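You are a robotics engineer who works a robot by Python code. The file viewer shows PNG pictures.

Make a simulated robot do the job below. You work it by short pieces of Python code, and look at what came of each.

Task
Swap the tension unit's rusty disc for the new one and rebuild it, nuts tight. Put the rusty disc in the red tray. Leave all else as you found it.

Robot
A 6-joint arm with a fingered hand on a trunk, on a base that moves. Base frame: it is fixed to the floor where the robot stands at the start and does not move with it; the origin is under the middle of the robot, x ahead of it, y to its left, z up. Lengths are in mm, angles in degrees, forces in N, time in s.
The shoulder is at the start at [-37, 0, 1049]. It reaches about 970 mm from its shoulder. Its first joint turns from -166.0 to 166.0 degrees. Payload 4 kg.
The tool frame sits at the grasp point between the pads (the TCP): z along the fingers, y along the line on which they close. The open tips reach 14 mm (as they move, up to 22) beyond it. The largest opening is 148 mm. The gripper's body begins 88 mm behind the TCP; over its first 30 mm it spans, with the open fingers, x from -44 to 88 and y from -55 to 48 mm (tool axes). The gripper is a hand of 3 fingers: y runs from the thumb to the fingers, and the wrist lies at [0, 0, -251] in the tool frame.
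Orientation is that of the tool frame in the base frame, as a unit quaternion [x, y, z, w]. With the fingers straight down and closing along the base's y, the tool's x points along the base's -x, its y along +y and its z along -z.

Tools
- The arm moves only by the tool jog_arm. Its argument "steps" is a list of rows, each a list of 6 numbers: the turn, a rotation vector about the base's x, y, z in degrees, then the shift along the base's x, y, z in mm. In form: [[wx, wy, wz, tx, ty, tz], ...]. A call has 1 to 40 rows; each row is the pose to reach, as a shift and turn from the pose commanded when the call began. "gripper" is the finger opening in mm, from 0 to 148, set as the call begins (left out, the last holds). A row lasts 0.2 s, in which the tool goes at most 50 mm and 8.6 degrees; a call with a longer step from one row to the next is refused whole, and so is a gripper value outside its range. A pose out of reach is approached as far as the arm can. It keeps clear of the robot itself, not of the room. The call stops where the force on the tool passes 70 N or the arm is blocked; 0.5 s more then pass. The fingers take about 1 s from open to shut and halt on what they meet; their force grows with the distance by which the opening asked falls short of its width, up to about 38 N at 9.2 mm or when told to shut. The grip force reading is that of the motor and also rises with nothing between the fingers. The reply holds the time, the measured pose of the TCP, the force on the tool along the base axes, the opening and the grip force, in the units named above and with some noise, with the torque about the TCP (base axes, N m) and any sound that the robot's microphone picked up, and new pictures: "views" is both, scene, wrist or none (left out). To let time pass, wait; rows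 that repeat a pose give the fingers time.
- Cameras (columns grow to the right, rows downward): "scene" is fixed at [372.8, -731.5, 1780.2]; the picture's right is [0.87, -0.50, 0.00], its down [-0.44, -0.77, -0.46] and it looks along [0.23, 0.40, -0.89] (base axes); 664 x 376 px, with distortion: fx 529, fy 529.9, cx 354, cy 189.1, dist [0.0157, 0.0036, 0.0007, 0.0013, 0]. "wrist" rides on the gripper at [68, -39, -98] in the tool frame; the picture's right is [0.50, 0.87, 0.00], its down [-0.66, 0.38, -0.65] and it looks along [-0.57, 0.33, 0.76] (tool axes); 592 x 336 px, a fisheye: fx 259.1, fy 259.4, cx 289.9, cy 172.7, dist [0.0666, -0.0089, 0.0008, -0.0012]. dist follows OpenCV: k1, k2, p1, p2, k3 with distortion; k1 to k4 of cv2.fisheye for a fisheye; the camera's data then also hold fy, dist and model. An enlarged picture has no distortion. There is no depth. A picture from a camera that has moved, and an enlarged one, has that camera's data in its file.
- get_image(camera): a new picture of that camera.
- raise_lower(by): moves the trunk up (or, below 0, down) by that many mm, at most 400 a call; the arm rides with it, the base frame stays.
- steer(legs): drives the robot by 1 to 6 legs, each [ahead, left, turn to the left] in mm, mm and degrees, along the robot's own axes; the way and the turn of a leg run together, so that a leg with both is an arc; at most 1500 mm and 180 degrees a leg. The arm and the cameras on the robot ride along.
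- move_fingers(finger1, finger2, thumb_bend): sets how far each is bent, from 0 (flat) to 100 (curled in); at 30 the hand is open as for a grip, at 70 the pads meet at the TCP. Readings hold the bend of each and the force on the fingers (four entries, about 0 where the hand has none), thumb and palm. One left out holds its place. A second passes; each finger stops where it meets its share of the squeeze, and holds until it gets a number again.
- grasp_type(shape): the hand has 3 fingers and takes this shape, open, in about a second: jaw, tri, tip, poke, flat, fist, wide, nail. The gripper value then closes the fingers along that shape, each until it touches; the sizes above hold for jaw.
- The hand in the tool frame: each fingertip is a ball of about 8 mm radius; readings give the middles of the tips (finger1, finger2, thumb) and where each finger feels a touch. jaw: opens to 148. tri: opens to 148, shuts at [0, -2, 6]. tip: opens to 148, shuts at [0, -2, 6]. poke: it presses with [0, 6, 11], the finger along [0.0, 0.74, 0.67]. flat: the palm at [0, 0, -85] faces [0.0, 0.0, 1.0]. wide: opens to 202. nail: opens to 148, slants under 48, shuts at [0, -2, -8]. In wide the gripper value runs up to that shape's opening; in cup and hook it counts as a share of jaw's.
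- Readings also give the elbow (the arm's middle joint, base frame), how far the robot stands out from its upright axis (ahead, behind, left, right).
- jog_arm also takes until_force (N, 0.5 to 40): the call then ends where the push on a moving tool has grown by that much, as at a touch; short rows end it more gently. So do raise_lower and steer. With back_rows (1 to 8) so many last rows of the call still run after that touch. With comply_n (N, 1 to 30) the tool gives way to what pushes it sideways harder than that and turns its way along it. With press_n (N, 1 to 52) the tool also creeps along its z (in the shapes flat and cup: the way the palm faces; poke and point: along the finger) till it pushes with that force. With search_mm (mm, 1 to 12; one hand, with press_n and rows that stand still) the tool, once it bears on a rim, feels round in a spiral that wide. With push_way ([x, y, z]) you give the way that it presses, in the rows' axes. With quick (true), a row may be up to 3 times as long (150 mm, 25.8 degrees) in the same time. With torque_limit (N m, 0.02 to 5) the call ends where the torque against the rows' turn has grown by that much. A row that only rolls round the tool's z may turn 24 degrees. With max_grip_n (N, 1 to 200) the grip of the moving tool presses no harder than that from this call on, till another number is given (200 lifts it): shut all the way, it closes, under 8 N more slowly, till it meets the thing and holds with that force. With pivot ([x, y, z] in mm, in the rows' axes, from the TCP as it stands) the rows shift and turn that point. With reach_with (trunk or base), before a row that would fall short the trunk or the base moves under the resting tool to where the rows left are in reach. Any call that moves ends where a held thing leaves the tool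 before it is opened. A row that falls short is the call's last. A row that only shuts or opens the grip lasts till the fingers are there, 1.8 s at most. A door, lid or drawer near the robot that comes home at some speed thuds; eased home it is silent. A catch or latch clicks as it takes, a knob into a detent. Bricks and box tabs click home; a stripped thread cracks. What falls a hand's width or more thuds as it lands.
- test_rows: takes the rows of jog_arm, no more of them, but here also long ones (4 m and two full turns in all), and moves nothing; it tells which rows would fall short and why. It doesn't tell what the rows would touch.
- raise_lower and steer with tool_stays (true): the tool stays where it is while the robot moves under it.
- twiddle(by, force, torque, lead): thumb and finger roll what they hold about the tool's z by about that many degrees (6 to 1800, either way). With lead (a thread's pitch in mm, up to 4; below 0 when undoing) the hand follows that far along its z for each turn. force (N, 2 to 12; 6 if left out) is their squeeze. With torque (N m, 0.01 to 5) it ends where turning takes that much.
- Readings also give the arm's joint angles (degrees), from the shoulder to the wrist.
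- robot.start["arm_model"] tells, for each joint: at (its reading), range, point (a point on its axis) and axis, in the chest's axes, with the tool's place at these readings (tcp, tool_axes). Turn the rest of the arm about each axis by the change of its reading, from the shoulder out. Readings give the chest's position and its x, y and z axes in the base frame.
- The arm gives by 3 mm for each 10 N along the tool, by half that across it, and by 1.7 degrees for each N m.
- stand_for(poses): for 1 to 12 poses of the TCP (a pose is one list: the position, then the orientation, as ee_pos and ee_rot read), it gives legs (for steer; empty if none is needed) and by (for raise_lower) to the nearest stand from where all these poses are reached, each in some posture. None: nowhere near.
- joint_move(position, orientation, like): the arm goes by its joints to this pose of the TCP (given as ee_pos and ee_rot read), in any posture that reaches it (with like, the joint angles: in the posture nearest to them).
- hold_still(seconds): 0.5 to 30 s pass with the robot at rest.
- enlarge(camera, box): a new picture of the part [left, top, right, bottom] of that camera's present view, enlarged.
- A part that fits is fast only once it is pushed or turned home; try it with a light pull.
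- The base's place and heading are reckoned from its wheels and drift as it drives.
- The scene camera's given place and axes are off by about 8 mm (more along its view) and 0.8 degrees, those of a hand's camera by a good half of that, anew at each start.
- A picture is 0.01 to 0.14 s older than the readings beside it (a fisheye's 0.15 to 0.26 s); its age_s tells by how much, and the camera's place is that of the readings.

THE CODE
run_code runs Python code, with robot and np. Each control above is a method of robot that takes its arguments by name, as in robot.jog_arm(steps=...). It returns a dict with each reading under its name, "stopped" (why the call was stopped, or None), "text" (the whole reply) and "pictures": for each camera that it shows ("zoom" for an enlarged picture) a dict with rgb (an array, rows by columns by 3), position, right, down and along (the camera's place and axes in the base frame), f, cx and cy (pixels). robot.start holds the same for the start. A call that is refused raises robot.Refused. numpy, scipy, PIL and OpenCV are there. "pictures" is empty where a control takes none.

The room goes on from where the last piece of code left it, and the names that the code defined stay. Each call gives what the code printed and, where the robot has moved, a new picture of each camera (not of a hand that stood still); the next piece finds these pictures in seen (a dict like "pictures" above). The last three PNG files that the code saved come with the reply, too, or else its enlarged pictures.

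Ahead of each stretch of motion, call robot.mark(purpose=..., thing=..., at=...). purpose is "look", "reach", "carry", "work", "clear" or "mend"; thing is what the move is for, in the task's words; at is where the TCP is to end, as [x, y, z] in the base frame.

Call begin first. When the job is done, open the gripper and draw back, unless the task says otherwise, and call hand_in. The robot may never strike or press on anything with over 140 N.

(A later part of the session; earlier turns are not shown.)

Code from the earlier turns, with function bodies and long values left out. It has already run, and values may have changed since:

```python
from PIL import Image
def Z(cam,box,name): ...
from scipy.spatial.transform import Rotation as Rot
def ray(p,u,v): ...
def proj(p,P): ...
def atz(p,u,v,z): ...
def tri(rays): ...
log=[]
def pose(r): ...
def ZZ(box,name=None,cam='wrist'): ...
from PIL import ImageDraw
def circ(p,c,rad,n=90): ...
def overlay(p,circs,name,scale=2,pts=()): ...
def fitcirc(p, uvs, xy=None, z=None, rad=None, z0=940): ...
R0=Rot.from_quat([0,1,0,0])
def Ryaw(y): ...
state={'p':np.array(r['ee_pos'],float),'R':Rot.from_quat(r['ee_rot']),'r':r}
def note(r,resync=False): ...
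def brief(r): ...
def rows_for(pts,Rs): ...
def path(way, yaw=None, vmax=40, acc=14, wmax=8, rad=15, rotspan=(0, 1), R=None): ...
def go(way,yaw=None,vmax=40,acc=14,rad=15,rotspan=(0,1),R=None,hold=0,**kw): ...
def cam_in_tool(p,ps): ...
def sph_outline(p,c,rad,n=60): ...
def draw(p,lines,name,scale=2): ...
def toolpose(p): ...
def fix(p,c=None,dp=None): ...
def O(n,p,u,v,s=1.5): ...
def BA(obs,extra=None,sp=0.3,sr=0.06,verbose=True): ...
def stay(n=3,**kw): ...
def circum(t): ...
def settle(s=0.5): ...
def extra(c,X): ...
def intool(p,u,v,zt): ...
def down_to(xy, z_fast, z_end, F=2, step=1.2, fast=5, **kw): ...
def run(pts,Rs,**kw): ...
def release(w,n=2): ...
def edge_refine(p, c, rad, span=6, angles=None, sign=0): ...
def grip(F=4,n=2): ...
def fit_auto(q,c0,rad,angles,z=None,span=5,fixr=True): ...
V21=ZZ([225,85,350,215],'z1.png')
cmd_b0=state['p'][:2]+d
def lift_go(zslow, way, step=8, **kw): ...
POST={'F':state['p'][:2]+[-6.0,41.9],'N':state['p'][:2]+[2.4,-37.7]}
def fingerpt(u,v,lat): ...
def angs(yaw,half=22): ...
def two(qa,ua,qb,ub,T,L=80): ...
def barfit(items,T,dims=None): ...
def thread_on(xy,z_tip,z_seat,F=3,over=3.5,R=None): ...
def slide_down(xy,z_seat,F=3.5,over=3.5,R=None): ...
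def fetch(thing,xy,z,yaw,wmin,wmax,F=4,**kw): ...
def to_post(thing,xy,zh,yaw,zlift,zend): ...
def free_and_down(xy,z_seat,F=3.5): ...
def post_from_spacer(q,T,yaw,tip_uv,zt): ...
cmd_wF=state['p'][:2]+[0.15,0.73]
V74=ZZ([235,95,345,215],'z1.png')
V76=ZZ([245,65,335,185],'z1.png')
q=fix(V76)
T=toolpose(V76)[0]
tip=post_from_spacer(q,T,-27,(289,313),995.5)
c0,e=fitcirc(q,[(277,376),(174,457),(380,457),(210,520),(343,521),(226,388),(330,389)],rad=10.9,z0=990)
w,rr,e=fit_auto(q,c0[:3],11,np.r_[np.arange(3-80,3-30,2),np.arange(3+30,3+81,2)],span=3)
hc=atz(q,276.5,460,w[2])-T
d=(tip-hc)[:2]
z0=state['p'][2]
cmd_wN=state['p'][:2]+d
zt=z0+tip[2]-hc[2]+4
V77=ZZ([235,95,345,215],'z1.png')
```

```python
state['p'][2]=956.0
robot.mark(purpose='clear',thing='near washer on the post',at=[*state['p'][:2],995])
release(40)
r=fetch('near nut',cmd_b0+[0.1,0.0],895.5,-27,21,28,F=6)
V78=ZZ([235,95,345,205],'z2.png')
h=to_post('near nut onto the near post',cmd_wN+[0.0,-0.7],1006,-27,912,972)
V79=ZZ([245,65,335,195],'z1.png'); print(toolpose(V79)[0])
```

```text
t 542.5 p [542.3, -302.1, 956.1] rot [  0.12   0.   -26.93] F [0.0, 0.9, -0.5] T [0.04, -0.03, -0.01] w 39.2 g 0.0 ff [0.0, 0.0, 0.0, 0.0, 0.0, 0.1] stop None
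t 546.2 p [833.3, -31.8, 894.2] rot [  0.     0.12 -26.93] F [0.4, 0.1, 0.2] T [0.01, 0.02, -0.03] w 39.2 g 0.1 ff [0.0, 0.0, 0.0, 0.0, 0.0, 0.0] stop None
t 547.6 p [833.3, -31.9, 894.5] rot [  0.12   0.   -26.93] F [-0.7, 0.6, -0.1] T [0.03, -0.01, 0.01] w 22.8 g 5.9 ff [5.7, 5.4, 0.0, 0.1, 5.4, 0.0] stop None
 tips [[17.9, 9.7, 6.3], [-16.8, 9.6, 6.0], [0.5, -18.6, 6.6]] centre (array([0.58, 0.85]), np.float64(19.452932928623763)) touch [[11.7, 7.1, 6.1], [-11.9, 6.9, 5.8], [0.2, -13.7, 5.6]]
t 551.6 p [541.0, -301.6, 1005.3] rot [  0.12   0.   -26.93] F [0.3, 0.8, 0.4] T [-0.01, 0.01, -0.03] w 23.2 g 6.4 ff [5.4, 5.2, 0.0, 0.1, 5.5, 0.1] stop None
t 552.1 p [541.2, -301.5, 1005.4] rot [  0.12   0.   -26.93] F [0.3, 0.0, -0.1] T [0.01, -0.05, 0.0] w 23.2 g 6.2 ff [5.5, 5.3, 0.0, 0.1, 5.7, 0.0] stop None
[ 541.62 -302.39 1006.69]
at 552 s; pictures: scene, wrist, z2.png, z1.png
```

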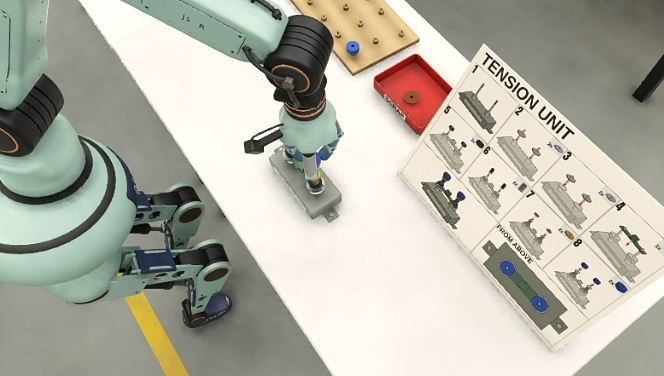

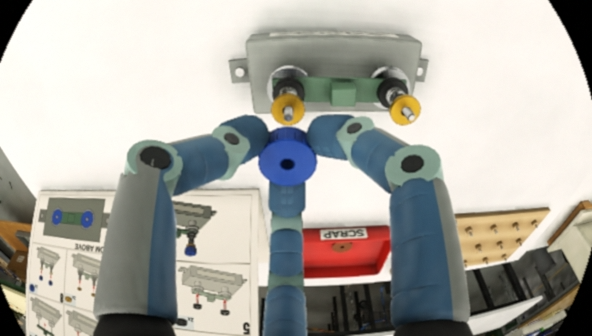

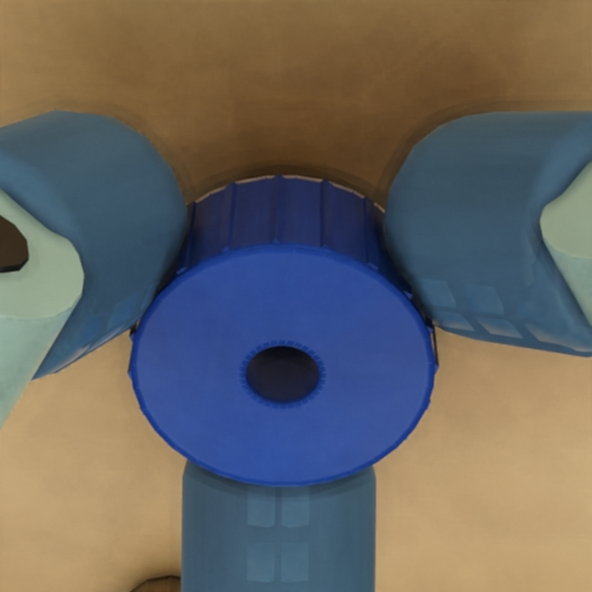

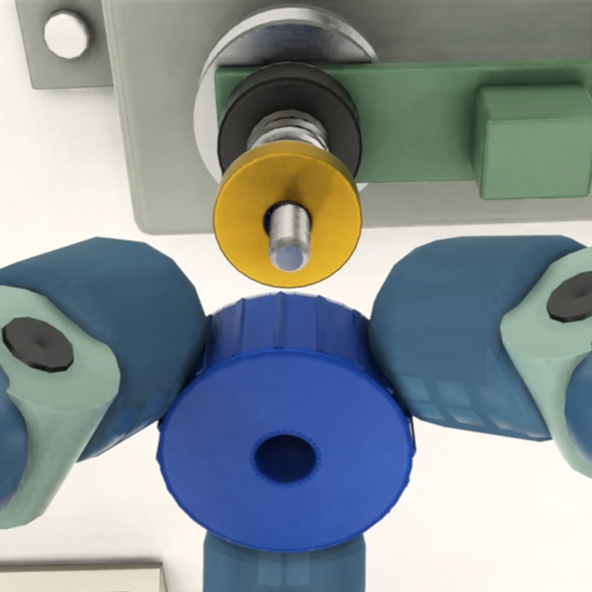

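```python
def nutfit(q,T,yaw,uv,z0=2):
    a=yaw+30; c0=atz(q,*uv,T[2]+z0)
    w,rr,e=fit_auto(q,c0,14,np.r_[np.arange(a-85,a-30,2),np.arange(a+30,a+86,2)],span=6)
    hc=atz(q,*uv,w[2]); print('nut',w-T,e,'hole',hc-T); return hc-T
q=fix(V79); T=toolpose(V79)[0]
c0=atz(q,289,258,T[2]-43.4); c0[2]-=10
l,rr,e=fit_auto(q,c0,11,np.arange(-95,100,3),span=6); print('washer',l-T,e,'tip',atz(q,289,258,l[2]+10)-T,'by z',atz(q,289,258,T[2]-43.4)-T)
hc=nutfit(q,T,-27,(286,458))
print('reference: nut on this post at the start')
q=fix(V21); T=toolpose(V21)[0]; nutfit(q,T,-27,(298,367),2.5)
l,rr,e=fit_auto(q,T+[0,0,-40],12,np.r_[np.arange(3-110,3-60,2),np.arange(3+60,3+111,2)],span=10); print('spacer',l-T,e)
```

```text
washer [  0.12  -0.52 -53.48] 0.029011259608168416 tip [  0.3   -0.12 -43.48] by z [  0.26  -0.12 -43.4 ]
nut [ 0.49 -0.04  1.36] 0.02791712843674965 hole [0.09 0.01 1.36]
reference: nut on this post at the start
nut [1.12 0.02 0.39] 0.026083175887964494 hole [0.98 0.07 0.39]
spacer [  1.03   0.04 -41.64] 0.0338740706460694
at 552 s; pictures: none, as the robot has not moved
```

```python
z0=state['p'][2]
cmd_nN=state['p'][:2]+[0.1,-0.1]
r=thread_on(cmd_nN,z0-28.9,z0-35,F=3,over=4)
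h=settle(); brief(h)
V80=ZZ([225,85,350,215],'z1.png'); print(toolpose(V80)[0])
def nut_height(p,yaw,uv,zs=-44):
    q=fix(p); T=toolpose(p)[0]; a=yaw+30
    hc=nutfit(q,T,yaw,uv,1.5)
    l,rr,e=fit_auto(q,T+[hc[0],hc[1],zs],12,np.r_[np.arange(a-110,a-60,2),np.arange(a+60,a+111,2)],span=10); print('spacer',l-T,e,'nut above spacer',hc[2]-(l-T)[2])
```

```text
t 556.2 p [540.9, -302.3, 969.8] rot [  0.     0.   -26.93] F [-0.1, 0.2, 1.7] T [0.0, 0.02, 0.03] w 23.1 g 5.9 ff [5.7, 5.4, 0.0, 0.0, 6.0, 0.0] stop stopped in row 18: the force on the tool changed by as much as was asked; the commanded pose now lies on the row's line, as far along as the tool got
  tip at 977.1 seat at 971.0 now 969.8
t 556.7 p [540.9, -302.3, 969.8] rot [  0.     0.   -26.93] F [0.3, -0.2, 0.9] T [-0.01, -0.01, -0.02] w 23.1 g 5.8 ff [5.8, 5.4, 0.1, 0.0, 6.1, 0.0] stop None
[ 542.1  -302.57  969.57]
at 557 s; pictures: scene, wrist, z1.png
```

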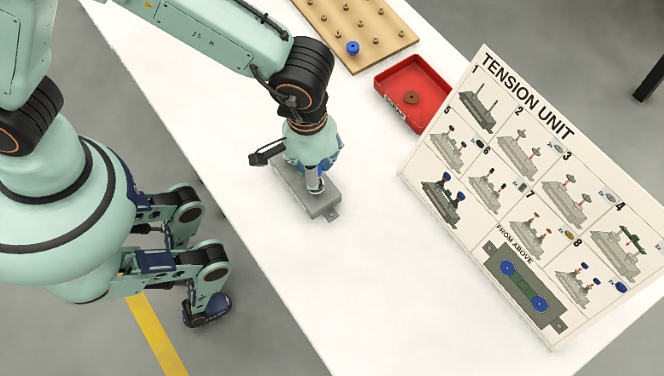

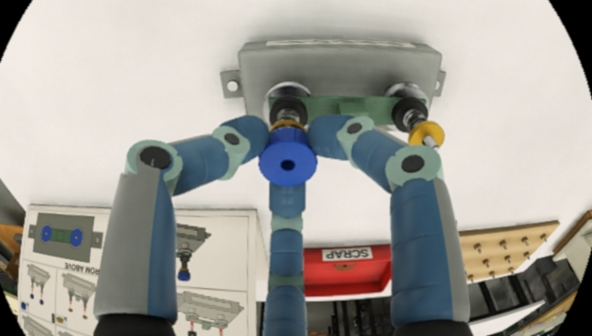

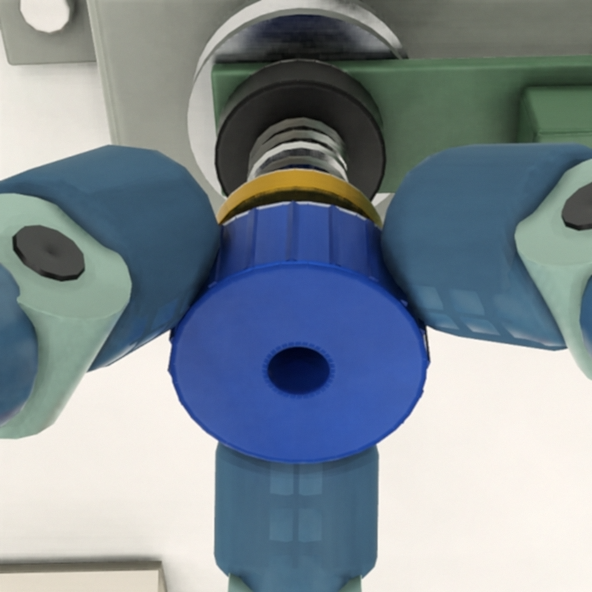

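```python
print('start');nut_height(V21,-27,(298,367),-41.6); print('now');nut_height(V80,-27,(298,370),-44.5)
robot.mark(purpose='work',thing='screw the near nut tight',at=[*cmd_nN,966])
r=robot.twiddle(by=1800,force=8,lead=1.0,torque=0.25); note(r,True); print(r['text'])
h=settle(); brief(h)
V81=ZZ([225,85,350,215],'z1.png'); print(toolpose(V81)[0])
```

```text
start
nut [1.16 0.03 0.35] 0.027349294664657187 hole [1.01 0.07 0.35]
spacer [  1.02   0.03 -41.62] 0.03339134542173916 nut above spacer 41.972787539180445
now
nut [0.34 0.08 1.87] 0.030470467678020974 hole [0.19 0.05 1.87]
spacer [  0.13  -0.26 -44.11] 0.03521743944755151 nut above spacer 45.98371817220698
time: 617.6
ee_pos: [541.8, -302.9, 964.7]
ee_rot: [-0.594, 0.804, -0.002, 0.009]
ft_force: [0.2, -0.1, -0.2]
mean force: [-0.05, -0.44, 0.13]
torque: [-0.04, -0.03, -0.02]
gripper_width: 32.8
grasp_force: 0.0
shape: tip
bend: [61.0, 62.0, 61.0]
finger forces: [0.0, 0.0, 0.1, 0.0, 0.1, 0.0]
fingertips: [[21.1, 11.7, 5.2], [-20.9, 11.7, 5.7], [0.0, -24.8, 5.5]]
joint angles: [40.6, 15.9, 0.0, 99.8, 9.2, 56.4, 151.7]
elbow: [314.1, -94.5, 1375.9]
trunk travel left (down, up): [-200.0, 117.0]
robot x, y, heading: [186.0, 3.2, -0.1]
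stands out: [424.0, 309.0, 347.0, 408.0]
chest position: [118.4, -0.7, 1054.5]
chest axes: [[0.9839, -0.0024, -0.1789], [0.0024, 1.0, 0.0], [0.1789, -0.0004, 0.9839]]
stops so far: 1
fingers rolled: 1160.0
strokes: 7
t 618.1 p [541.8, -302.9, 964.7] rot [-0.25 -1.1  72.91] F [0.4, -0.6, -0.9] T [0.03, -0.05, 0.01] w 32.8 g 0.1 ff [0.0, 0.0, 0.0, 0.1, 0.1, 0.1] stop None
[ 543.23 -302.44  964.43]
at 618 s; pictures: scene, wrist, z1.png
```

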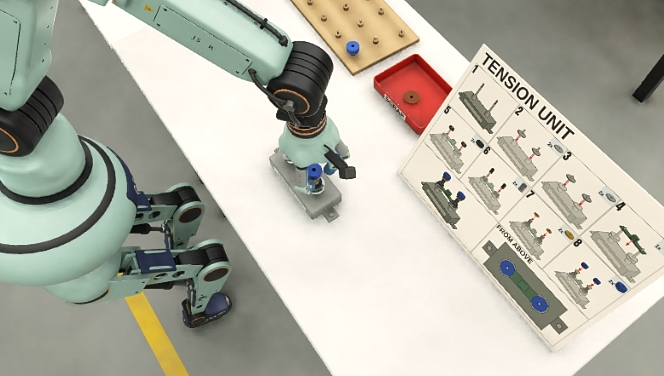

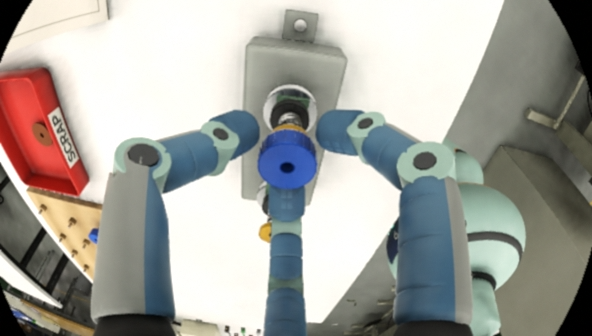

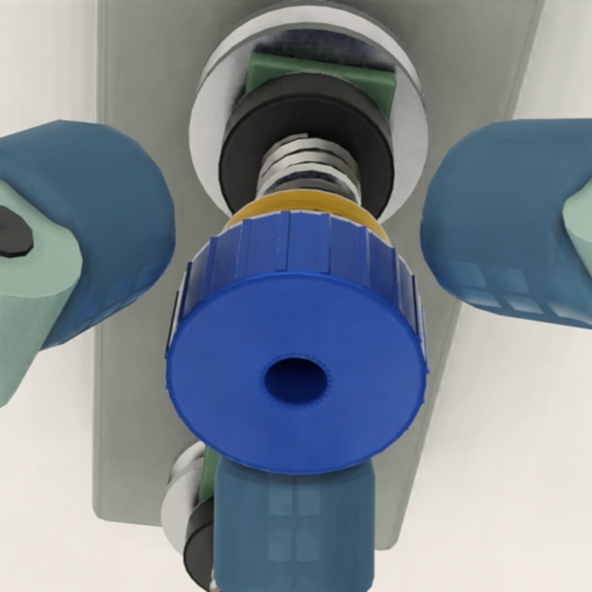

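```python
nut_height(V81,72.9,(296,381),-39.5)
r=robot.twiddle(by=900,force=8,lead=1.0,torque=0.25); note(r,True); print(r['text'])
h=settle(); brief(h)
V82=ZZ([225,85,350,215],'z1.png'); print(toolpose(V82)[0])
```

```text
nut [0.13 0.02 4.1 ] 0.031068195801101872 hole [ 0.11 -0.09  4.1 ]
spacer [  0.1   -0.17 -39.2 ] 0.03469132604289271 nut above spacer 43.29175687282748
time: 671.9
ee_pos: [543.5, -303.1, 960.7]
ee_rot: [0.977, 0.215, 0.007, -0.002]
ft_force: [-0.2, 0.3, -0.3]
mean force: [0.19, -0.16, 0.11]
torque: [-0.03, 0.02, -0.03]
gripper_width: 32.8
grasp_force: 0.1
shape: tip
bend: [61.0, 61.0, 61.0]
finger forces: [0.0, 0.1, 0.0, 0.1, 0.0, 0.1]
fingertips: [[21.1, 11.7, 5.2], [-21.4, 13.7, 6.2], [0.0, -25.7, 5.1]]
joint angles: [40.4, 16.4, 0.0, 99.6, 9.0, 56.2, 20.0]
elbow: [312.9, -91.6, 1372.1]
trunk travel left (down, up): [-200.0, 117.0]
robot x, y, heading: [186.0, 3.2, -0.1]
stands out: [427.0, 309.0, 347.0, 363.0]
chest position: [118.4, -0.7, 1054.5]
chest axes: [[0.9839, -0.0024, -0.1789], [0.0024, 1.0, 0.0], [0.1789, -0.0004, 0.9839]]
stops so far: 1
fingers rolled: 439.0
strokes: 6
stopped: the twist at the wrist rose to the torque asked for
t 672.5 p [543.5, -303.1, 960.7] rot [   1.11    0.32 -155.04] F [0.2, 0.1, -0.3] T [0.0, 0.02, 0.02] w 33.0 g 0.1 ff [0.0, 0.0, 0.0, 0.0, 0.0, 0.0] stop None
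[ 544.46 -304.26  961.74]
at 672 s; pictures: scene, wrist, z1.png
```

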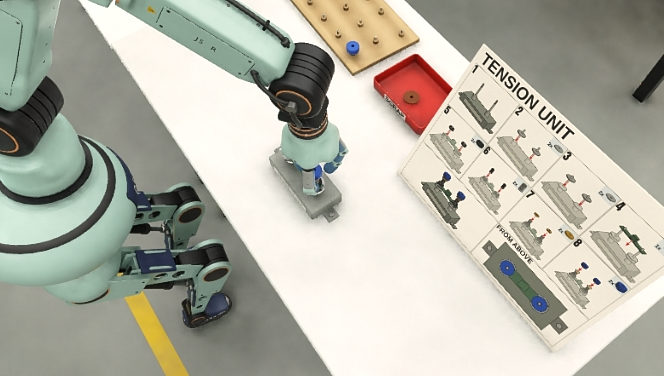

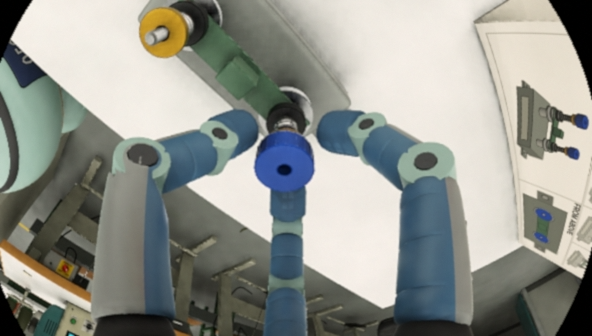

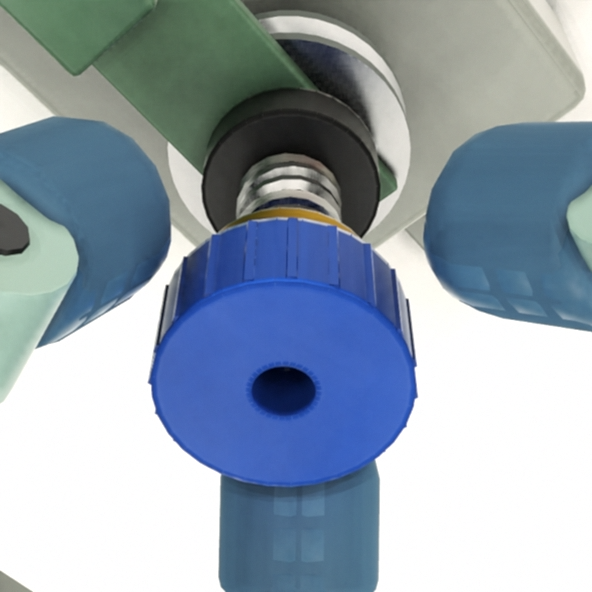

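```python
nut_height(V82,-155,(284,391),-35.5)
print(toolpose(V82)[0],Rot.from_matrix(toolpose(V82)[1]@R0.inv().as_matrix()).as_euler('xyz',degrees=True))
```

```text
nut [-1.05  1.13  6.2 ] 0.024321024084242637 hole [-0.96  1.12  6.2 ]
spacer [ -0.93   0.84 -35.91] 0.029368463148022883 nut above spacer 42.11778891329004
[ 544.46 -304.26  961.74] [  -0.16    0.88 -155.11]
at 672 s; pictures: none, as the robot has not moved
```

```python
state['p']=(np.array(h['ee_pos'])+toolpose(V82)[0])/2
r=go([state['p']+[-1.0,1.1,5.2]],yaw=-155,vmax=6,acc=5)
r=grip(16)
def snug(yaw0,lim=0.4,n=16,step=2.5):
    Rs=[Ryaw(yaw0-step*(i+1)) for i in range(n)]
    r=robot.jog_arm(steps=rows_for([state['p']]*n,Rs),torque_limit=lim)
    log.append({k:v for k,v in r.items() if k!='pictures'}); brief(r); print(r['text'].split('stops so far')[-1])
    state['R']=pose(r)[1] if r['stopped'] else Rs[-1]
    return r
V83=ZZ([225,85,350,215],'z2.png')
r=snug(-155)
h=settle(); brief(h)
V84=ZZ([225,85,350,215],'z1.png')
```

```text
t 673.1 p [541.5, -301.9, 966.1] rot [  -0.16   -0.16 -154.71] F [-0.5, 0.5, -0.1] T [-0.02, -0.01, 0.04] w 33.0 g 0.1 ff [0.0, 0.0, 0.1, 0.1, 0.0, 0.1] stop None
t 674.2 p [541.5, -302.2, 965.6] rot [  -0.32   -0.16 -154.71] F [0.0, -0.4, -0.3] T [-0.01, -0.01, 0.03] w 22.8 g 11.1 ff [9.1, 9.9, 0.1, 0.1, 8.9, 0.1] stop None
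 tips [[16.9, 9.9, 5.0], [-15.5, 10.2, 5.7], [-0.4, -17.7, 6.0]] centre (array([0.62, 0.89]), np.float64(18.613318794744583)) touch [[11.5, 7.7, 5.0], [-10.7, 7.7, 5.8], [0.6, -12.8, 5.8]]
t 679.3 p [538.4, -303.2, 966.6] rot [  0.5    0.33 165.29] F [-12.1, -0.2, 0.7] T [-0.06, 0.04, -0.09] w 22.4 g 16.5 ff [21.5, 11.4, 0.0, 0.0, 15.9, 0.0] stop None
: 1
t 679.8 p [538.2, -302.9, 966.6] rot [  0.17  -0.   164.94] F [-12.4, 0.6, -0.7] T [-0.1, 0.05, -0.12] w 22.6 g 15.7 ff [23.1, 13.4, 0.0, 0.1, 16.5, 0.0] stop None
at 680 s; pictures: scene, wrist, z2.png, z1.png
```

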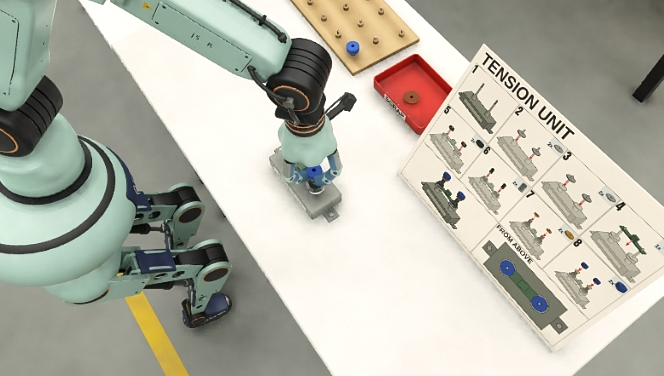

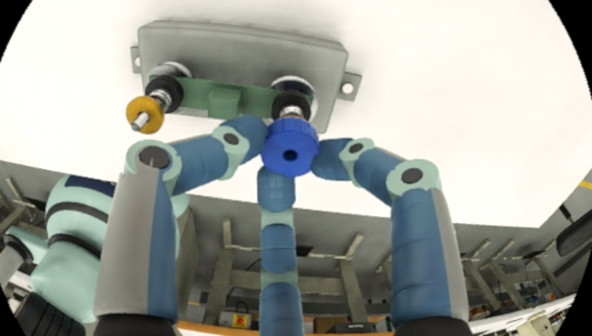

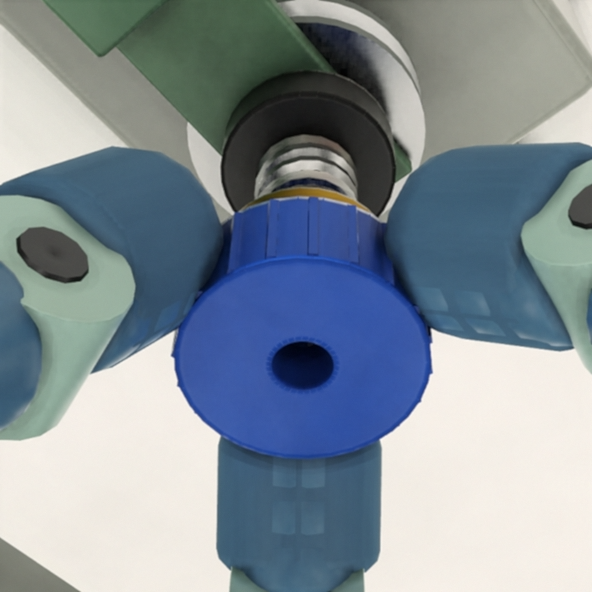

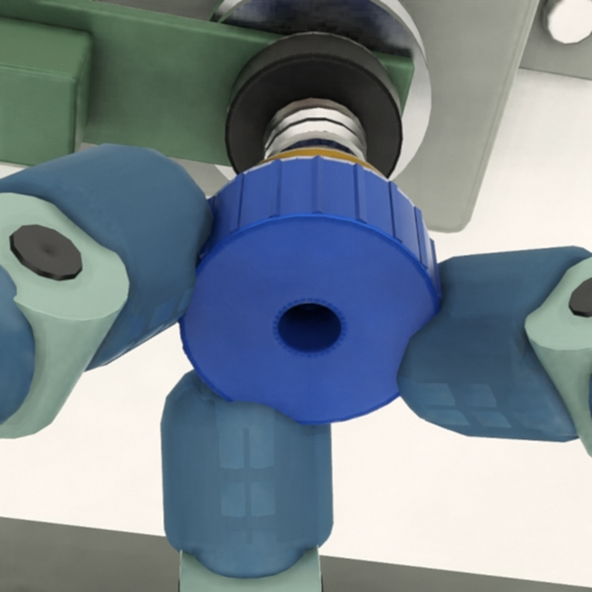

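```python
print(h['text'])
print([ (l['time'],l.get('sound') or l.get('sounds')) for l in log if any('sound' in k or 'heard' in k for k in l)])
nut_height(V84,165,(310,327),-41)
```

```text
time: 679.8
ee_pos: [538.2, -302.9, 966.6]
ee_rot: [0.991, -0.131, -0.001, 0.0]
ft_force: [-12.4, 0.6, -0.7]
mean force: [-11.31, 0.3, 0.08]
torque: [-0.1, 0.05, -0.12]
gripper_width: 22.6
grasp_force: 15.7
shape: tip
bend: [67.0, 68.0, 63.0]
finger forces: [23.1, 13.4, 0.0, 0.1, 16.5, 0.0]
fingertips: [[6.7, 17.6, 2.7], [-13.5, 1.8, 4.4], [-0.3, -19.1, 6.0]]
touch: [[6.8, 13.2, 3.1], [-8.8, 0.6, 3.3], [1.5, -13.8, 5.1]]
joint angles: [40.3, 15.7, 0.0, 99.8, 7.8, 57.0, 60.8]
elbow: [316.6, -88.7, 1373.8]
trunk travel left (down, up): [-200.0, 117.0]
robot x, y, heading: [186.0, 3.3, -0.1]
stands out: [457.0, 309.0, 347.0, 359.0]
chest position: [116.5, 0.5, 1054.8]
chest axes: [[0.9841, -0.0025, -0.1777], [0.0025, 1.0, -0.0001], [0.1777, -0.0003, 0.9841]]
stops so far: 1
[]
nut [5.44 0.22 1.23] 0.06158068819883322 hole [5.38 0.11 1.23]
spacer [  5.07  -0.21 -41.37] 0.02405839787350672 nut above spacer 42.598916447176066
at 680 s; pictures: none, as the robot has not moved
```

```python
robot.mark(purpose='mend',thing='fingers splayed on the near nut',at=list(state['p']))
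r=stay(2,gripper=36,max_grip_n=12)
h=settle(); brief(h); print(h['fingertips'])
V85=ZZ([225,85,350,215],'z1.png')
```

```text
t 682.5 p [536.0, -302.4, 966.9] rot [ -0.     0.33 164.02] F [-0.4, -0.6, 0.5] T [0.0, -0.01, 0.02] w 37.3 g 0.0 ff [0.0, 0.0, 0.0, 0.1, 0.1, 0.0] stop None
t 683.1 p [536.0, -302.5, 966.9] rot [ -0.     0.33 164.02] F [0.8, 0.2, -0.1] T [-0.02, -0.01, 0.03] w 36.8 g 0.1 ff [0.1, 0.0, 0.1, 0.0, 0.0, 0.1] stop None
[[22.6, 12.8, 5.9], [-21.4, 12.8, 7.0], [-0.9, -25.8, 5.2]]
at 683 s; pictures: scene, wrist, z1.png
```

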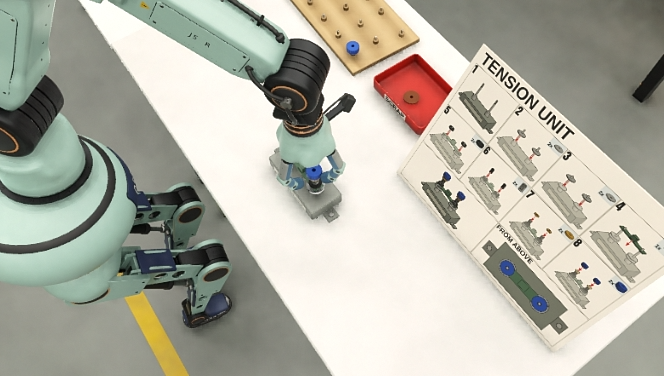

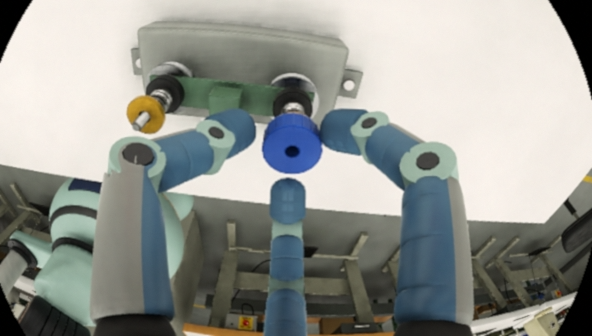

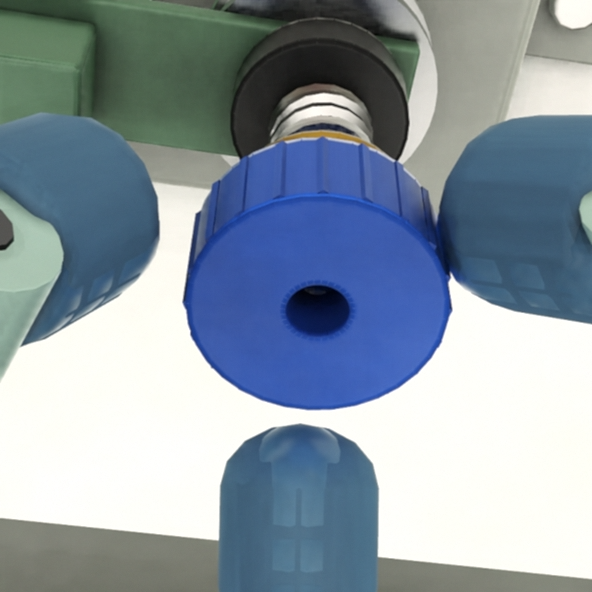

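```python
from scipy.ndimage import map_coordinates,gaussian_filter
def unwrap_side(p,yaw,uv,name=None,half=80):
    q=fix(p); T=toolpose(p)[0]; hc=nutfit(q,T,yaw,uv,1.5)+T
    a0=yaw-150
    A=np.arange(a0-half,a0+half,0.25); Zs=np.linspace(0.5,11,40)
    im=p['rgb'].astype(float).mean(2)
    out=np.zeros((len(Zs),len(A)))
    for i,dz in enumerate(Zs):
        uvs=np.array([proj(q,hc+[14.1*np.cos(np.radians(a)),14.1*np.sin(np.radians(a)),-dz]) for a in A])
        out[i]=map_coordinates(im,[uvs[:,1],uvs[:,0]],order=1)
    return A,out
import matplotlib; matplotlib.use('Agg'); import matplotlib.pyplot as plt
fig,ax=plt.subplots(5,1,figsize=(14,9),sharex=True)
for k,(p,y,uv,t) in enumerate([(V81,72.9+0,(296,381),'V81'),(V82,205,(284,391),'V82'),(V83,205.3,(303,365),'V83'),(V84,165,(310,327),'V84'),(V85,164,(318,310),'V85')]):
    A,o=unwrap_side(p,y,uv); ax[k].imshow(o,extent=[A[0],A[-1],11,0],aspect='auto',cmap='gray'); ax[k].set_ylabel(t)
ax[-1].set_xlim(-80,140); ax[-1].set_xticks(np.arange(-80,141,10)); plt.tight_layout(); plt.savefig('z1.png'); plt.close()
nut_height(V85,164,(318,310),-41)
```

```text
Traceback (most recent call last):
  File "code120", line 13, in <module>
    import matplotlib; matplotlib.use('Agg'); import matplotlib.pyplot as plt
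    ^^^^^^^^^^^^^^^^^
ModuleNotFoundError: No module named 'matplotlib'
at 683 s; pictures: none, as the robot has not moved
```

```python
def ribplot(items,lo,hi,name):
    W=int((hi-lo)*6); im=Image.new('RGB',(W,130*len(items)+20),'white'); d=ImageDraw.Draw(im)
    for k,(p,y,uv,t) in enumerate(items):
        A,o=unwrap_side(p,y,uv); o=np.clip((o-o.mean())/o.std()*45+128,0,255).astype('uint8')
        im.paste(Image.fromarray(o).resize((int((A[-1]-A[0])*6),120)),(int((A[0]-lo)*6),130*k)); d.text((2,130*k),t,fill=(255,0,0))
    for a in range(lo,hi,10): d.line([((a-lo)*6,im.height-20),((a-lo)*6,im.height-12)],fill=(0,0,0)); d.text(((a-lo)*6,im.height-12),str(a),fill=(0,0,0))
    im.save(name)
ribplot([(V82,205,(284,391),'V82'),(V83,205.3,(303,365),'V83'),(V84,165,(310,327),'V84'),(V85,164,(318,310),'V85')],-70,140,'z1.png')
nut_height(V85,164,(318,310),-41)
```

```text
nut [-1.05  1.13  6.2 ] 0.024321024273292302 hole [-0.96  1.12  6.2 ]
nut [ 0.46 -0.21  1.5 ] 0.029307336989015553 hole [ 0.6  -0.15  1.5 ]
nut [5.44 0.22 1.23] 0.06158068819883322 hole [5.38 0.11 1.23]
nut [ 7.06 -0.33  0.38] 0.027704770966098913 hole [ 7.18 -0.39  0.38]
nut [ 7.06 -0.33  0.38] 0.027704770966098913 hole [ 7.18 -0.39  0.38]
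spacer [  7.05  -0.64 -41.48] 0.03290433761545941 nut above spacer 41.86177023792766
at 683 s; pictures: z1.png
```

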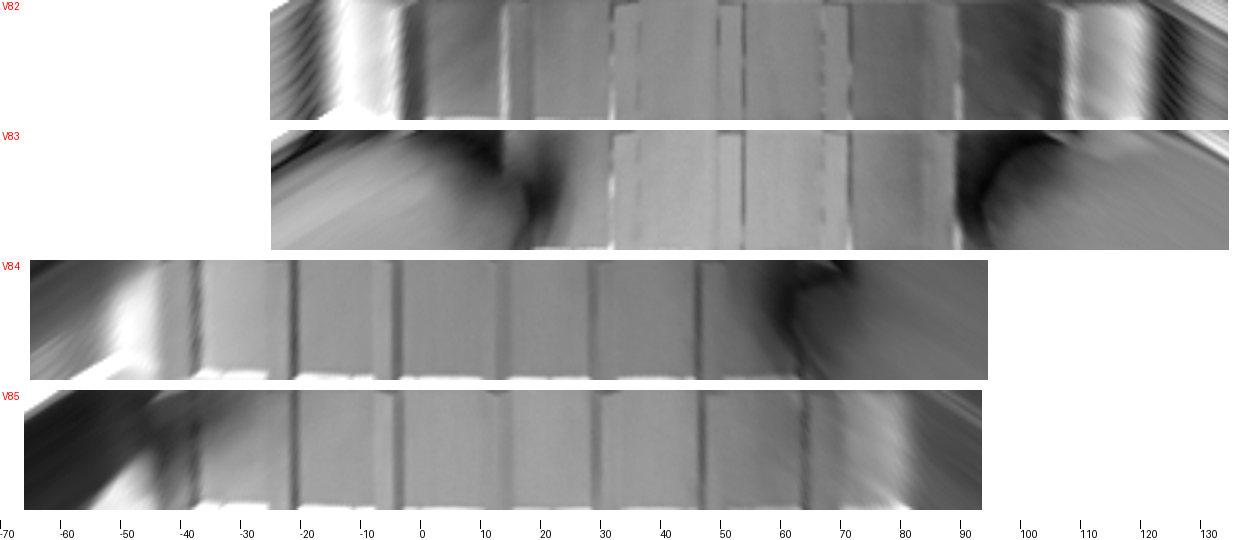

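```python
robot.mark(purpose='work',thing='check that the near nut is tight',at=[542.5,-302.8,966])
state['p']=(np.array(h['ee_pos'])+toolpose(V85)[0])/2; state['R']=pose(h)[1]
r=go([state['p']+[7.0,-0.4,-0.3]],yaw=164,vmax=6,acc=5)
r=grip(8,n=3)
h=settle(); brief(h)
V86=ZZ([225,85,350,215],'z2.png')
def turn(y0,y1,step=3):
    n=int(np.ceil(abs(y1-y0)/step)); Rs=[Ryaw(y) for y in np.linspace(y0,y1,n+1)[1:]]; Rs+=[Rs[-1]]*2
    r=run([state['p']]*len(Rs),Rs); print('  tips',r['fingertips'],r.get('mean force')); return r
r=turn(164,152)
V87=ZZ([225,85,350,215],'z1.png')
```

```text
t 683.9 p [549.3, -303.2, 967.1] rot [ -0.    -0.17 165.18] F [-1.2, 0.1, 1.7] T [0.02, 0.0, -0.03] w 36.8 g 0.0 ff [0.0, 0.8, 0.1, 0.0, 0.0, 0.1] stop None
t 685.8 p [549.7, -303.1, 966.9] rot [ -0.    -0.17 165.18] F [0.5, 0.6, 0.2] T [0.01, 0.02, -0.04] w 20.5 g 6.9 ff [4.6, 6.3, 0.1, 0.1, 6.3, 0.0] stop None
 tips [[12.1, 7.8, 5.5], [-21.9, 13.1, 5.2], [-0.2, -16.8, 5.5]] centre (array([-6.28,  1.61]), np.float64(19.39071420454423)) touch [[6.7, 4.4, 6.3], [-17.4, 8.7, 5.9], [-1.3, -10.8, 6.2]]
t 686.3 p [549.8, -303.0, 966.8] rot [ -0.    -0.17 165.18] F [1.1, 0.9, -1.0] T [0.01, 0.02, -0.07] w 20.4 g 7.5 ff [5.6, 7.1, 0.0, 0.0, 7.3, 0.0] stop None
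t 687.6 p [548.0, -304.0, 965.5] rot [ -0.    -0.47 153.18] F [-0.7, -1.0, 0.7] T [0.01, 0.02, 0.16] w 20.8 g 7.9 ff [7.3, 9.5, 0.0, 0.0, 6.4, 0.0] stop None
  tips [[13.6, 7.2, 5.3], [-20.1, 15.3, 5.3], [0.0, -16.7, 6.2]] [-1.34, -1.0, -0.02]
at 688 s; pictures: scene, wrist, z2.png, z1.png
```

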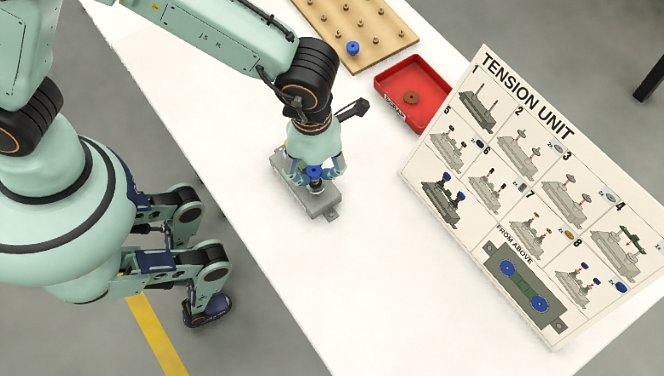

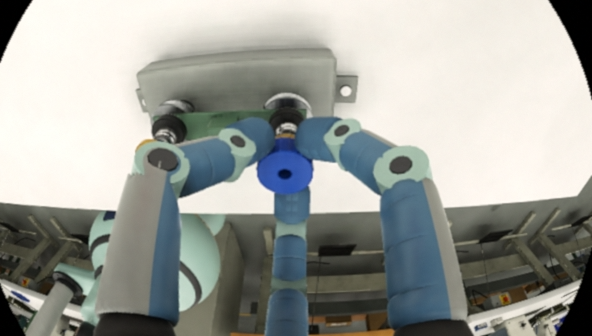

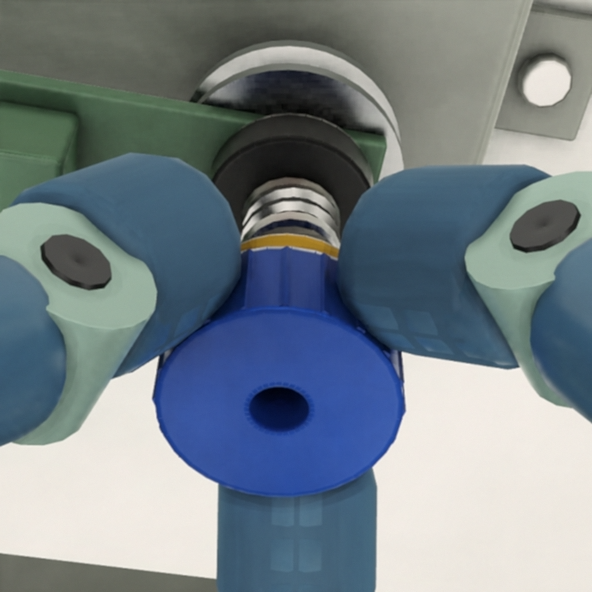

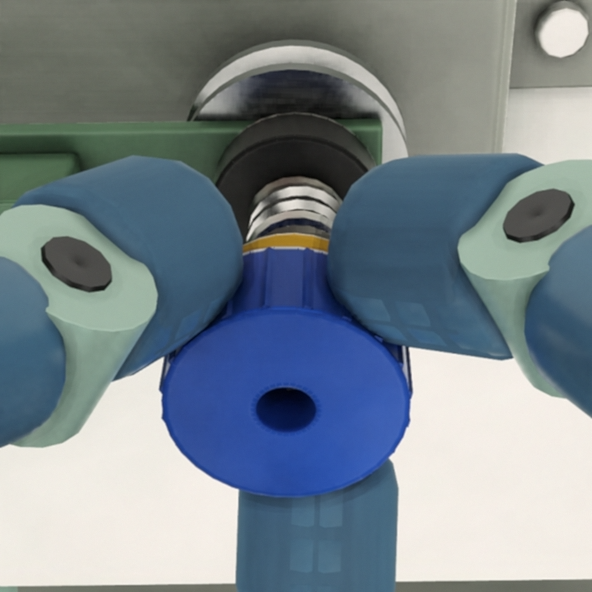

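```python
h=settle(); brief(h)
V87=ZZ([225,85,350,215],'z2.png')
ribplot([(V85,164,(318,310),'V85'),(V86,165,(279,409),'V86'),(V87,153,(286,409),'V87')],-80,100,'z1.png')
print(toolpose(V87)[0])
```

```text
t 688.1 p [548.1, -304.1, 965.6] rot [  0.16  -0.32 153.29] F [-0.9, -2.0, 0.0] T [0.02, 0.01, 0.21] w 20.8 g 8.3 ff [6.9, 9.8, 0.1, 0.0, 6.1, 0.0] stop None
nut [ 7.06 -0.33  0.38] 0.027704770966098913 hole [ 7.18 -0.39  0.38]
nut [-6.76  0.33  1.39] 0.034099425444735765 hole [-6.65  0.34  1.39]
nut [-6.39  0.71  1.97] 0.03261051657327041 hole [-5.88  0.94  1.97]
[ 548.39 -303.75  965.87]
at 688 s; pictures: scene, wrist, z2.png, z1.png
```

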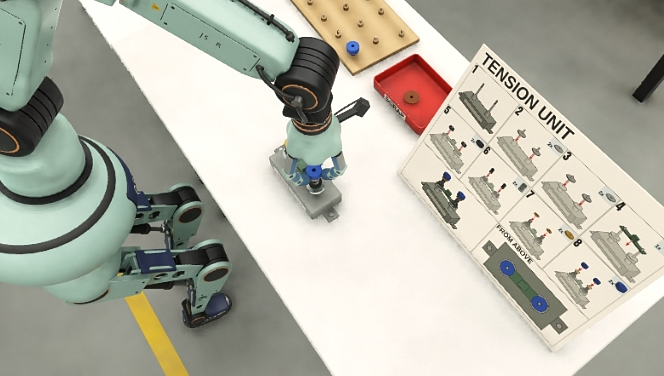

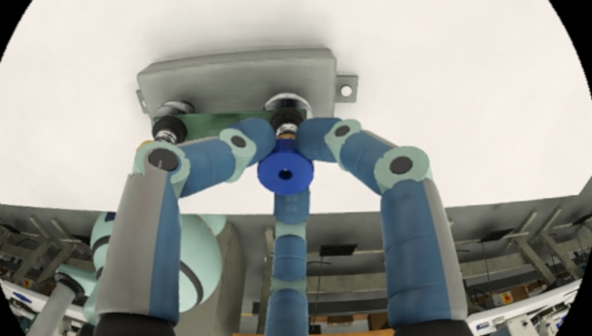

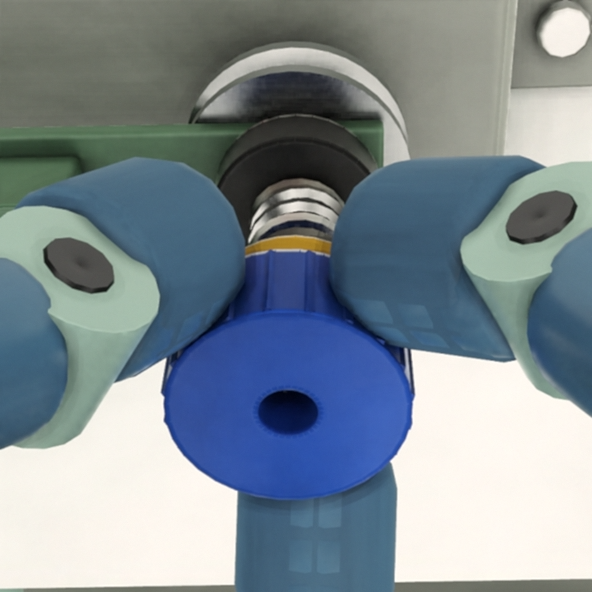

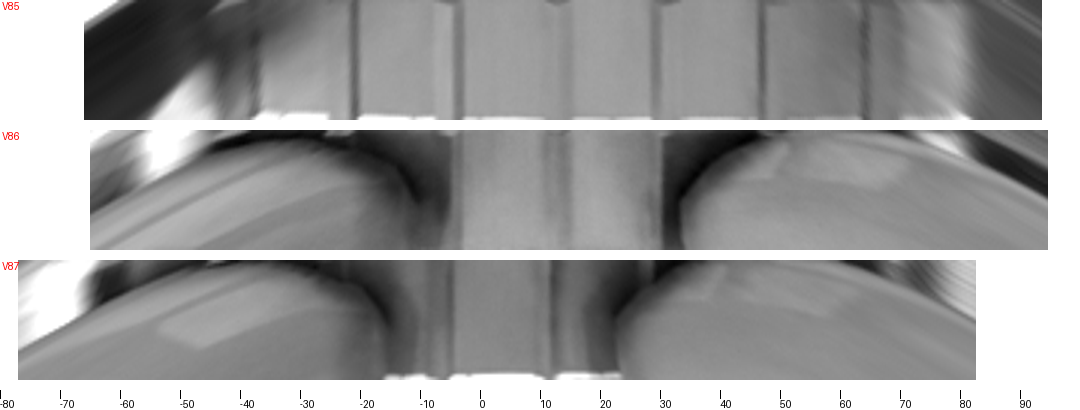

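```python
def turn_about(off,y0,y1,step=3):
    n=int(np.ceil(abs(y1-y0)/step)); ys=list(np.linspace(y0,y1,n+1)[1:]); ys+=[ys[-1]]*2
    c=state['p']+[*off,0]
    pts=[c-Rot.from_euler('z',y-y0,degrees=True).apply([*off,0]) for y in ys]
    r=run(pts,[Ryaw(y) for y in ys]); print('  tips',r['fingertips'],r.get('mean force')); return r
r=turn_about([-6.2,0.8],152,140)
h=settle(); brief(h)
V88=ZZ([225,85,350,215],'z2.png')
```

```text
t 689.5 p [549.9, -305.5, 966.8] rot [  0.15  -0.15 141.46] F [-0.1, -3.8, 0.2] T [-0.02, 0.02, 0.23] w 20.5 g 7.9 ff [7.1, 12.3, 0.0, 0.0, 5.4, 0.0] stop None
  tips [[11.4, 4.0, 4.7], [-21.4, 16.2, 6.4], [0.0, -16.7, 6.2]] [1.25, -3.17, 0.46]
t 690.0 p [549.9, -305.5, 966.8] rot [  0.15  -0.15 141.46] F [0.9, -4.3, 0.0] T [-0.02, 0.02, 0.22] w 20.5 g 7.7 ff [7.1, 12.3, 0.1, 0.0, 5.4, 0.1] stop None
at 690 s; pictures: scene, wrist, z2.png
```

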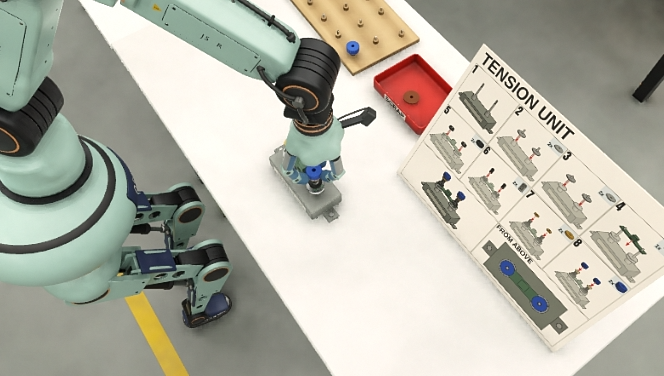

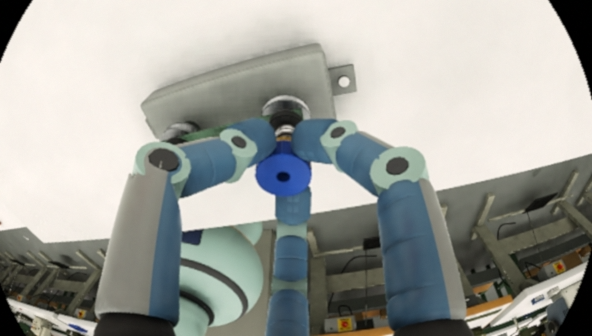

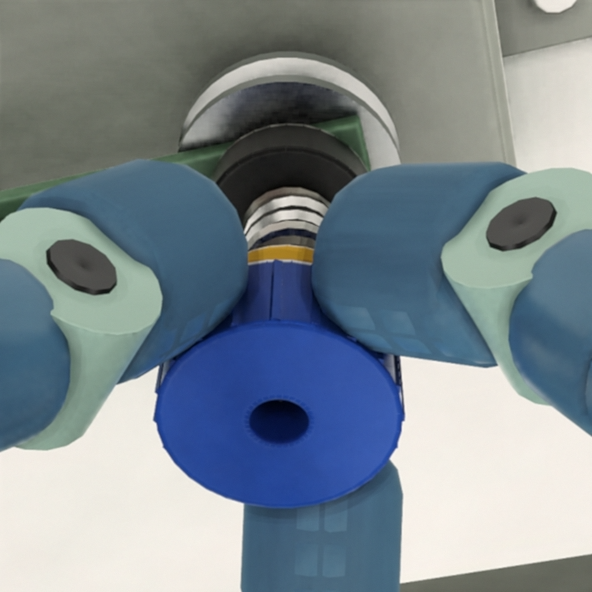

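```python
robot.mark(purpose='clear',thing='near nut, tight',at=[*state['p'][:2],1000])
r=stay(2,gripper=46)
print(state['p'],r['fingertips'])
cmd_a0n=np.array([772.4,-36.0])
robot.mark(purpose='reach',thing='far nut',at=[*cmd_a0n,895])
p=state['p'].copy(); mid=p[:2]+(cmd_a0n-p[:2])*0.3
r=go([[p[0]-3,p[1]+1,1003],[*mid,1003],[*cmd_a0n,948],[*cmd_a0n,920]],rad=16,yaw=213,rotspan=(0.2,0.85),acc=9)
h=settle(); brief(h); print(h['joint angles'])
V89=ZZ([235,75,345,195],'z1.png'); print(toolpose(V89)[0])
S7=ZZ([268,125,345,205],'z2.png','scene')
```

```text
t 691.4 p [549.9, -303.3, 966.0] rot [ -0.15  -0.15 141.21] F [0.7, -1.1, -0.4] T [0.01, 0.01, 0.0] w 47.6 g 0.1 ff [0.1, 0.0, 0.0, 0.1, 0.0, 0.0] stop None
[ 541.58 -303.85  966.62] [[26.9, 15.4, 4.3], [-27.5, 15.4, 5.6], [0.1, -30.9, 6.3]]
t 695.5 p [779.7, -36.2, 919.5] rot [  -0.61    0.46 -146.17] F [0.6, -0.1, 0.3] T [0.02, -0.01, -0.01] w 47.6 g 0.1 ff [0.0, 0.0, 0.0, 0.0, 0.0, 0.0] stop None
t 696.0 p [779.8, -36.3, 920.0] rot [  -0.46    0.46 -146.17] F [0.7, -0.1, -0.5] T [0.01, 0.03, -0.02] w 47.6 g 0.1 ff [0.0, 0.1, 0.1, 0.0, 0.0, 0.0] stop None
[3.4, 37.2, 0.0, 65.9, 0.9, 67.0, 52.3]
[778.56 -36.46 918.92]
at 696 s; pictures: scene, wrist, z1.png, z2.png
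```

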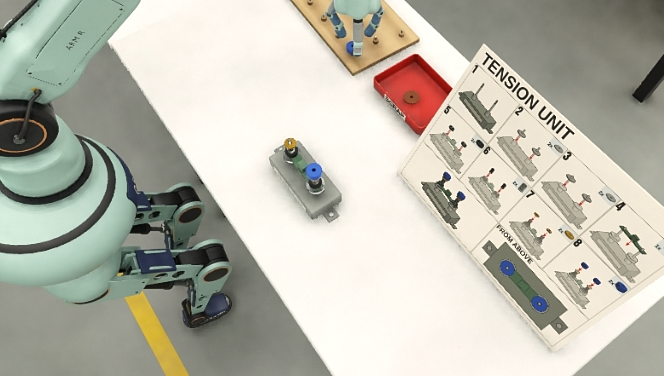

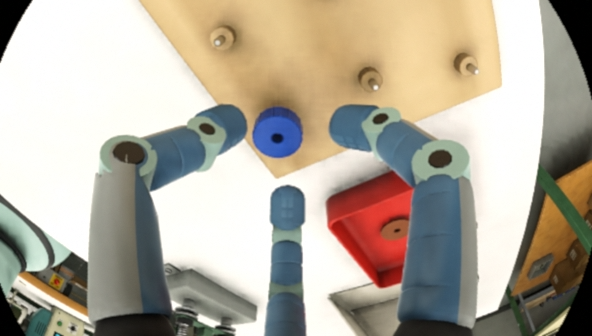

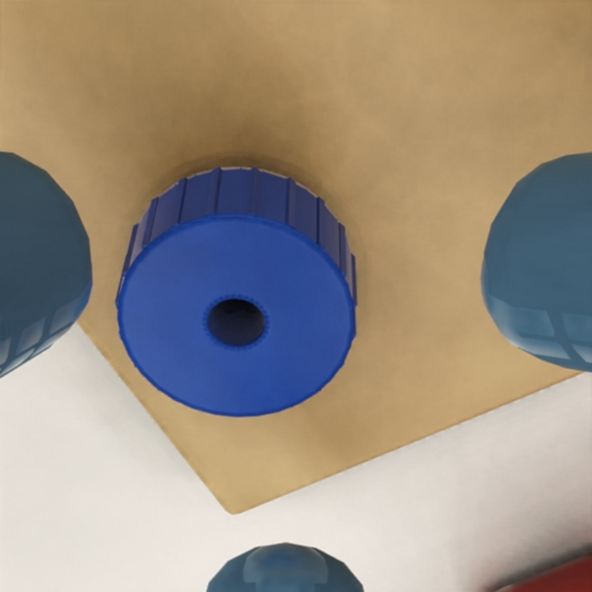

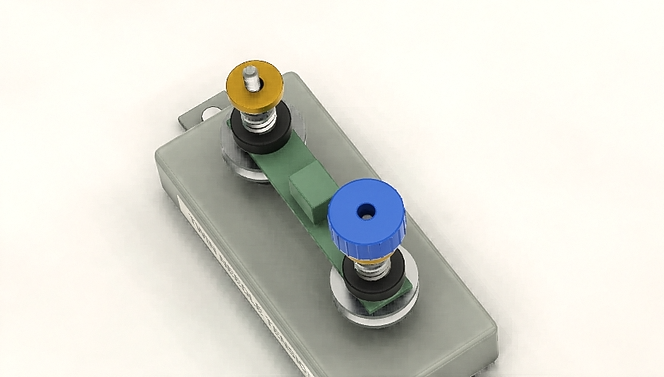

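```python
T,Rm=toolpose(V89)
state['p']=(np.array(h['ee_pos'])+T)/2
state['R']=Rot.from_quat([pose(h)[1].as_quat(),Rot.from_matrix(Rm).as_quat()]).mean()
print((state['R']*Ryaw(213).inv()).as_rotvec(degrees=True))
hc=nutfit(fix(V89),T,213,(236,322),-23)
assert abs(hc[2]+23)<3
r=go([state['p']+[hc[0],hc[1],-6],state['p']+[hc[0],hc[1],hc[2]-0.2]],yaw=213,vmax=8,acc=5,rad=4,rotspan=(0,0.5),gripper=42)
r=grip(6)
V90=ZZ([235,95,345,205],'z2.png')
assert 21<r['gripper_width']<28
h=to_post('far nut onto the far post',np.array([533.6,-223.6]),1006,213,912,972)
V91=ZZ([245,65,335,195],'z1.png'); print(toolpose(V91)[0])
```

```text
[0.26 0.42 0.89]
nut [ -6.5    1.12 -23.82] 0.03281303237123545 hole [ -6.44   1.15 -23.82]
t 697.3 p [773.9, -35.7, 895.8] rot [   0.     -0.15 -146.54] F [-0.3, 0.2, -0.6] T [0.0, -0.01, 0.0] w 41.0 g 0.0 ff [0.1, 0.1, 0.0, 0.1, 0.1, 0.1] stop None
t 698.7 p [773.9, -35.6, 896.0] rot [   0.15   -0.15 -146.54] F [-0.8, 0.3, -0.2] T [-0.02, -0.02, 0.01] w 22.8 g 5.6 ff [5.6, 5.6, 0.1, 0.1, 5.6, 0.0] stop None
 tips [[17.0, 9.3, 5.9], [-17.8, 10.4, 6.4], [0.2, -17.1, 6.9]] centre (array([-0.65,  1.99]), np.float64(19.10432337373785)) touch [[12.2, 6.5, 6.1], [-12.6, 7.9, 5.9], [-0.1, -12.3, 6.1]]
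t 702.3 p [533.3, -221.2, 1005.5] rot [   0.15   -0.15 -146.54] F [-0.2, 1.4, 0.5] T [0.01, 0.0, 0.01] w 22.9 g 5.9 ff [5.8, 5.6, 0.1, 0.0, 5.6, 0.1] stop None
t 702.8 p [533.5, -221.1, 1005.5] rot [   0.15   -0.15 -146.54] F [-0.1, -0.6, -0.4] T [-0.03, 0.01, -0.03] w 23.4 g 5.9 ff [5.5, 5.7, 0.0, 0.0, 5.2, 0.0] stop None
[ 534.18 -223.04 1005.95]
at 703 s; pictures: scene, wrist, z2.png, z1.png
```

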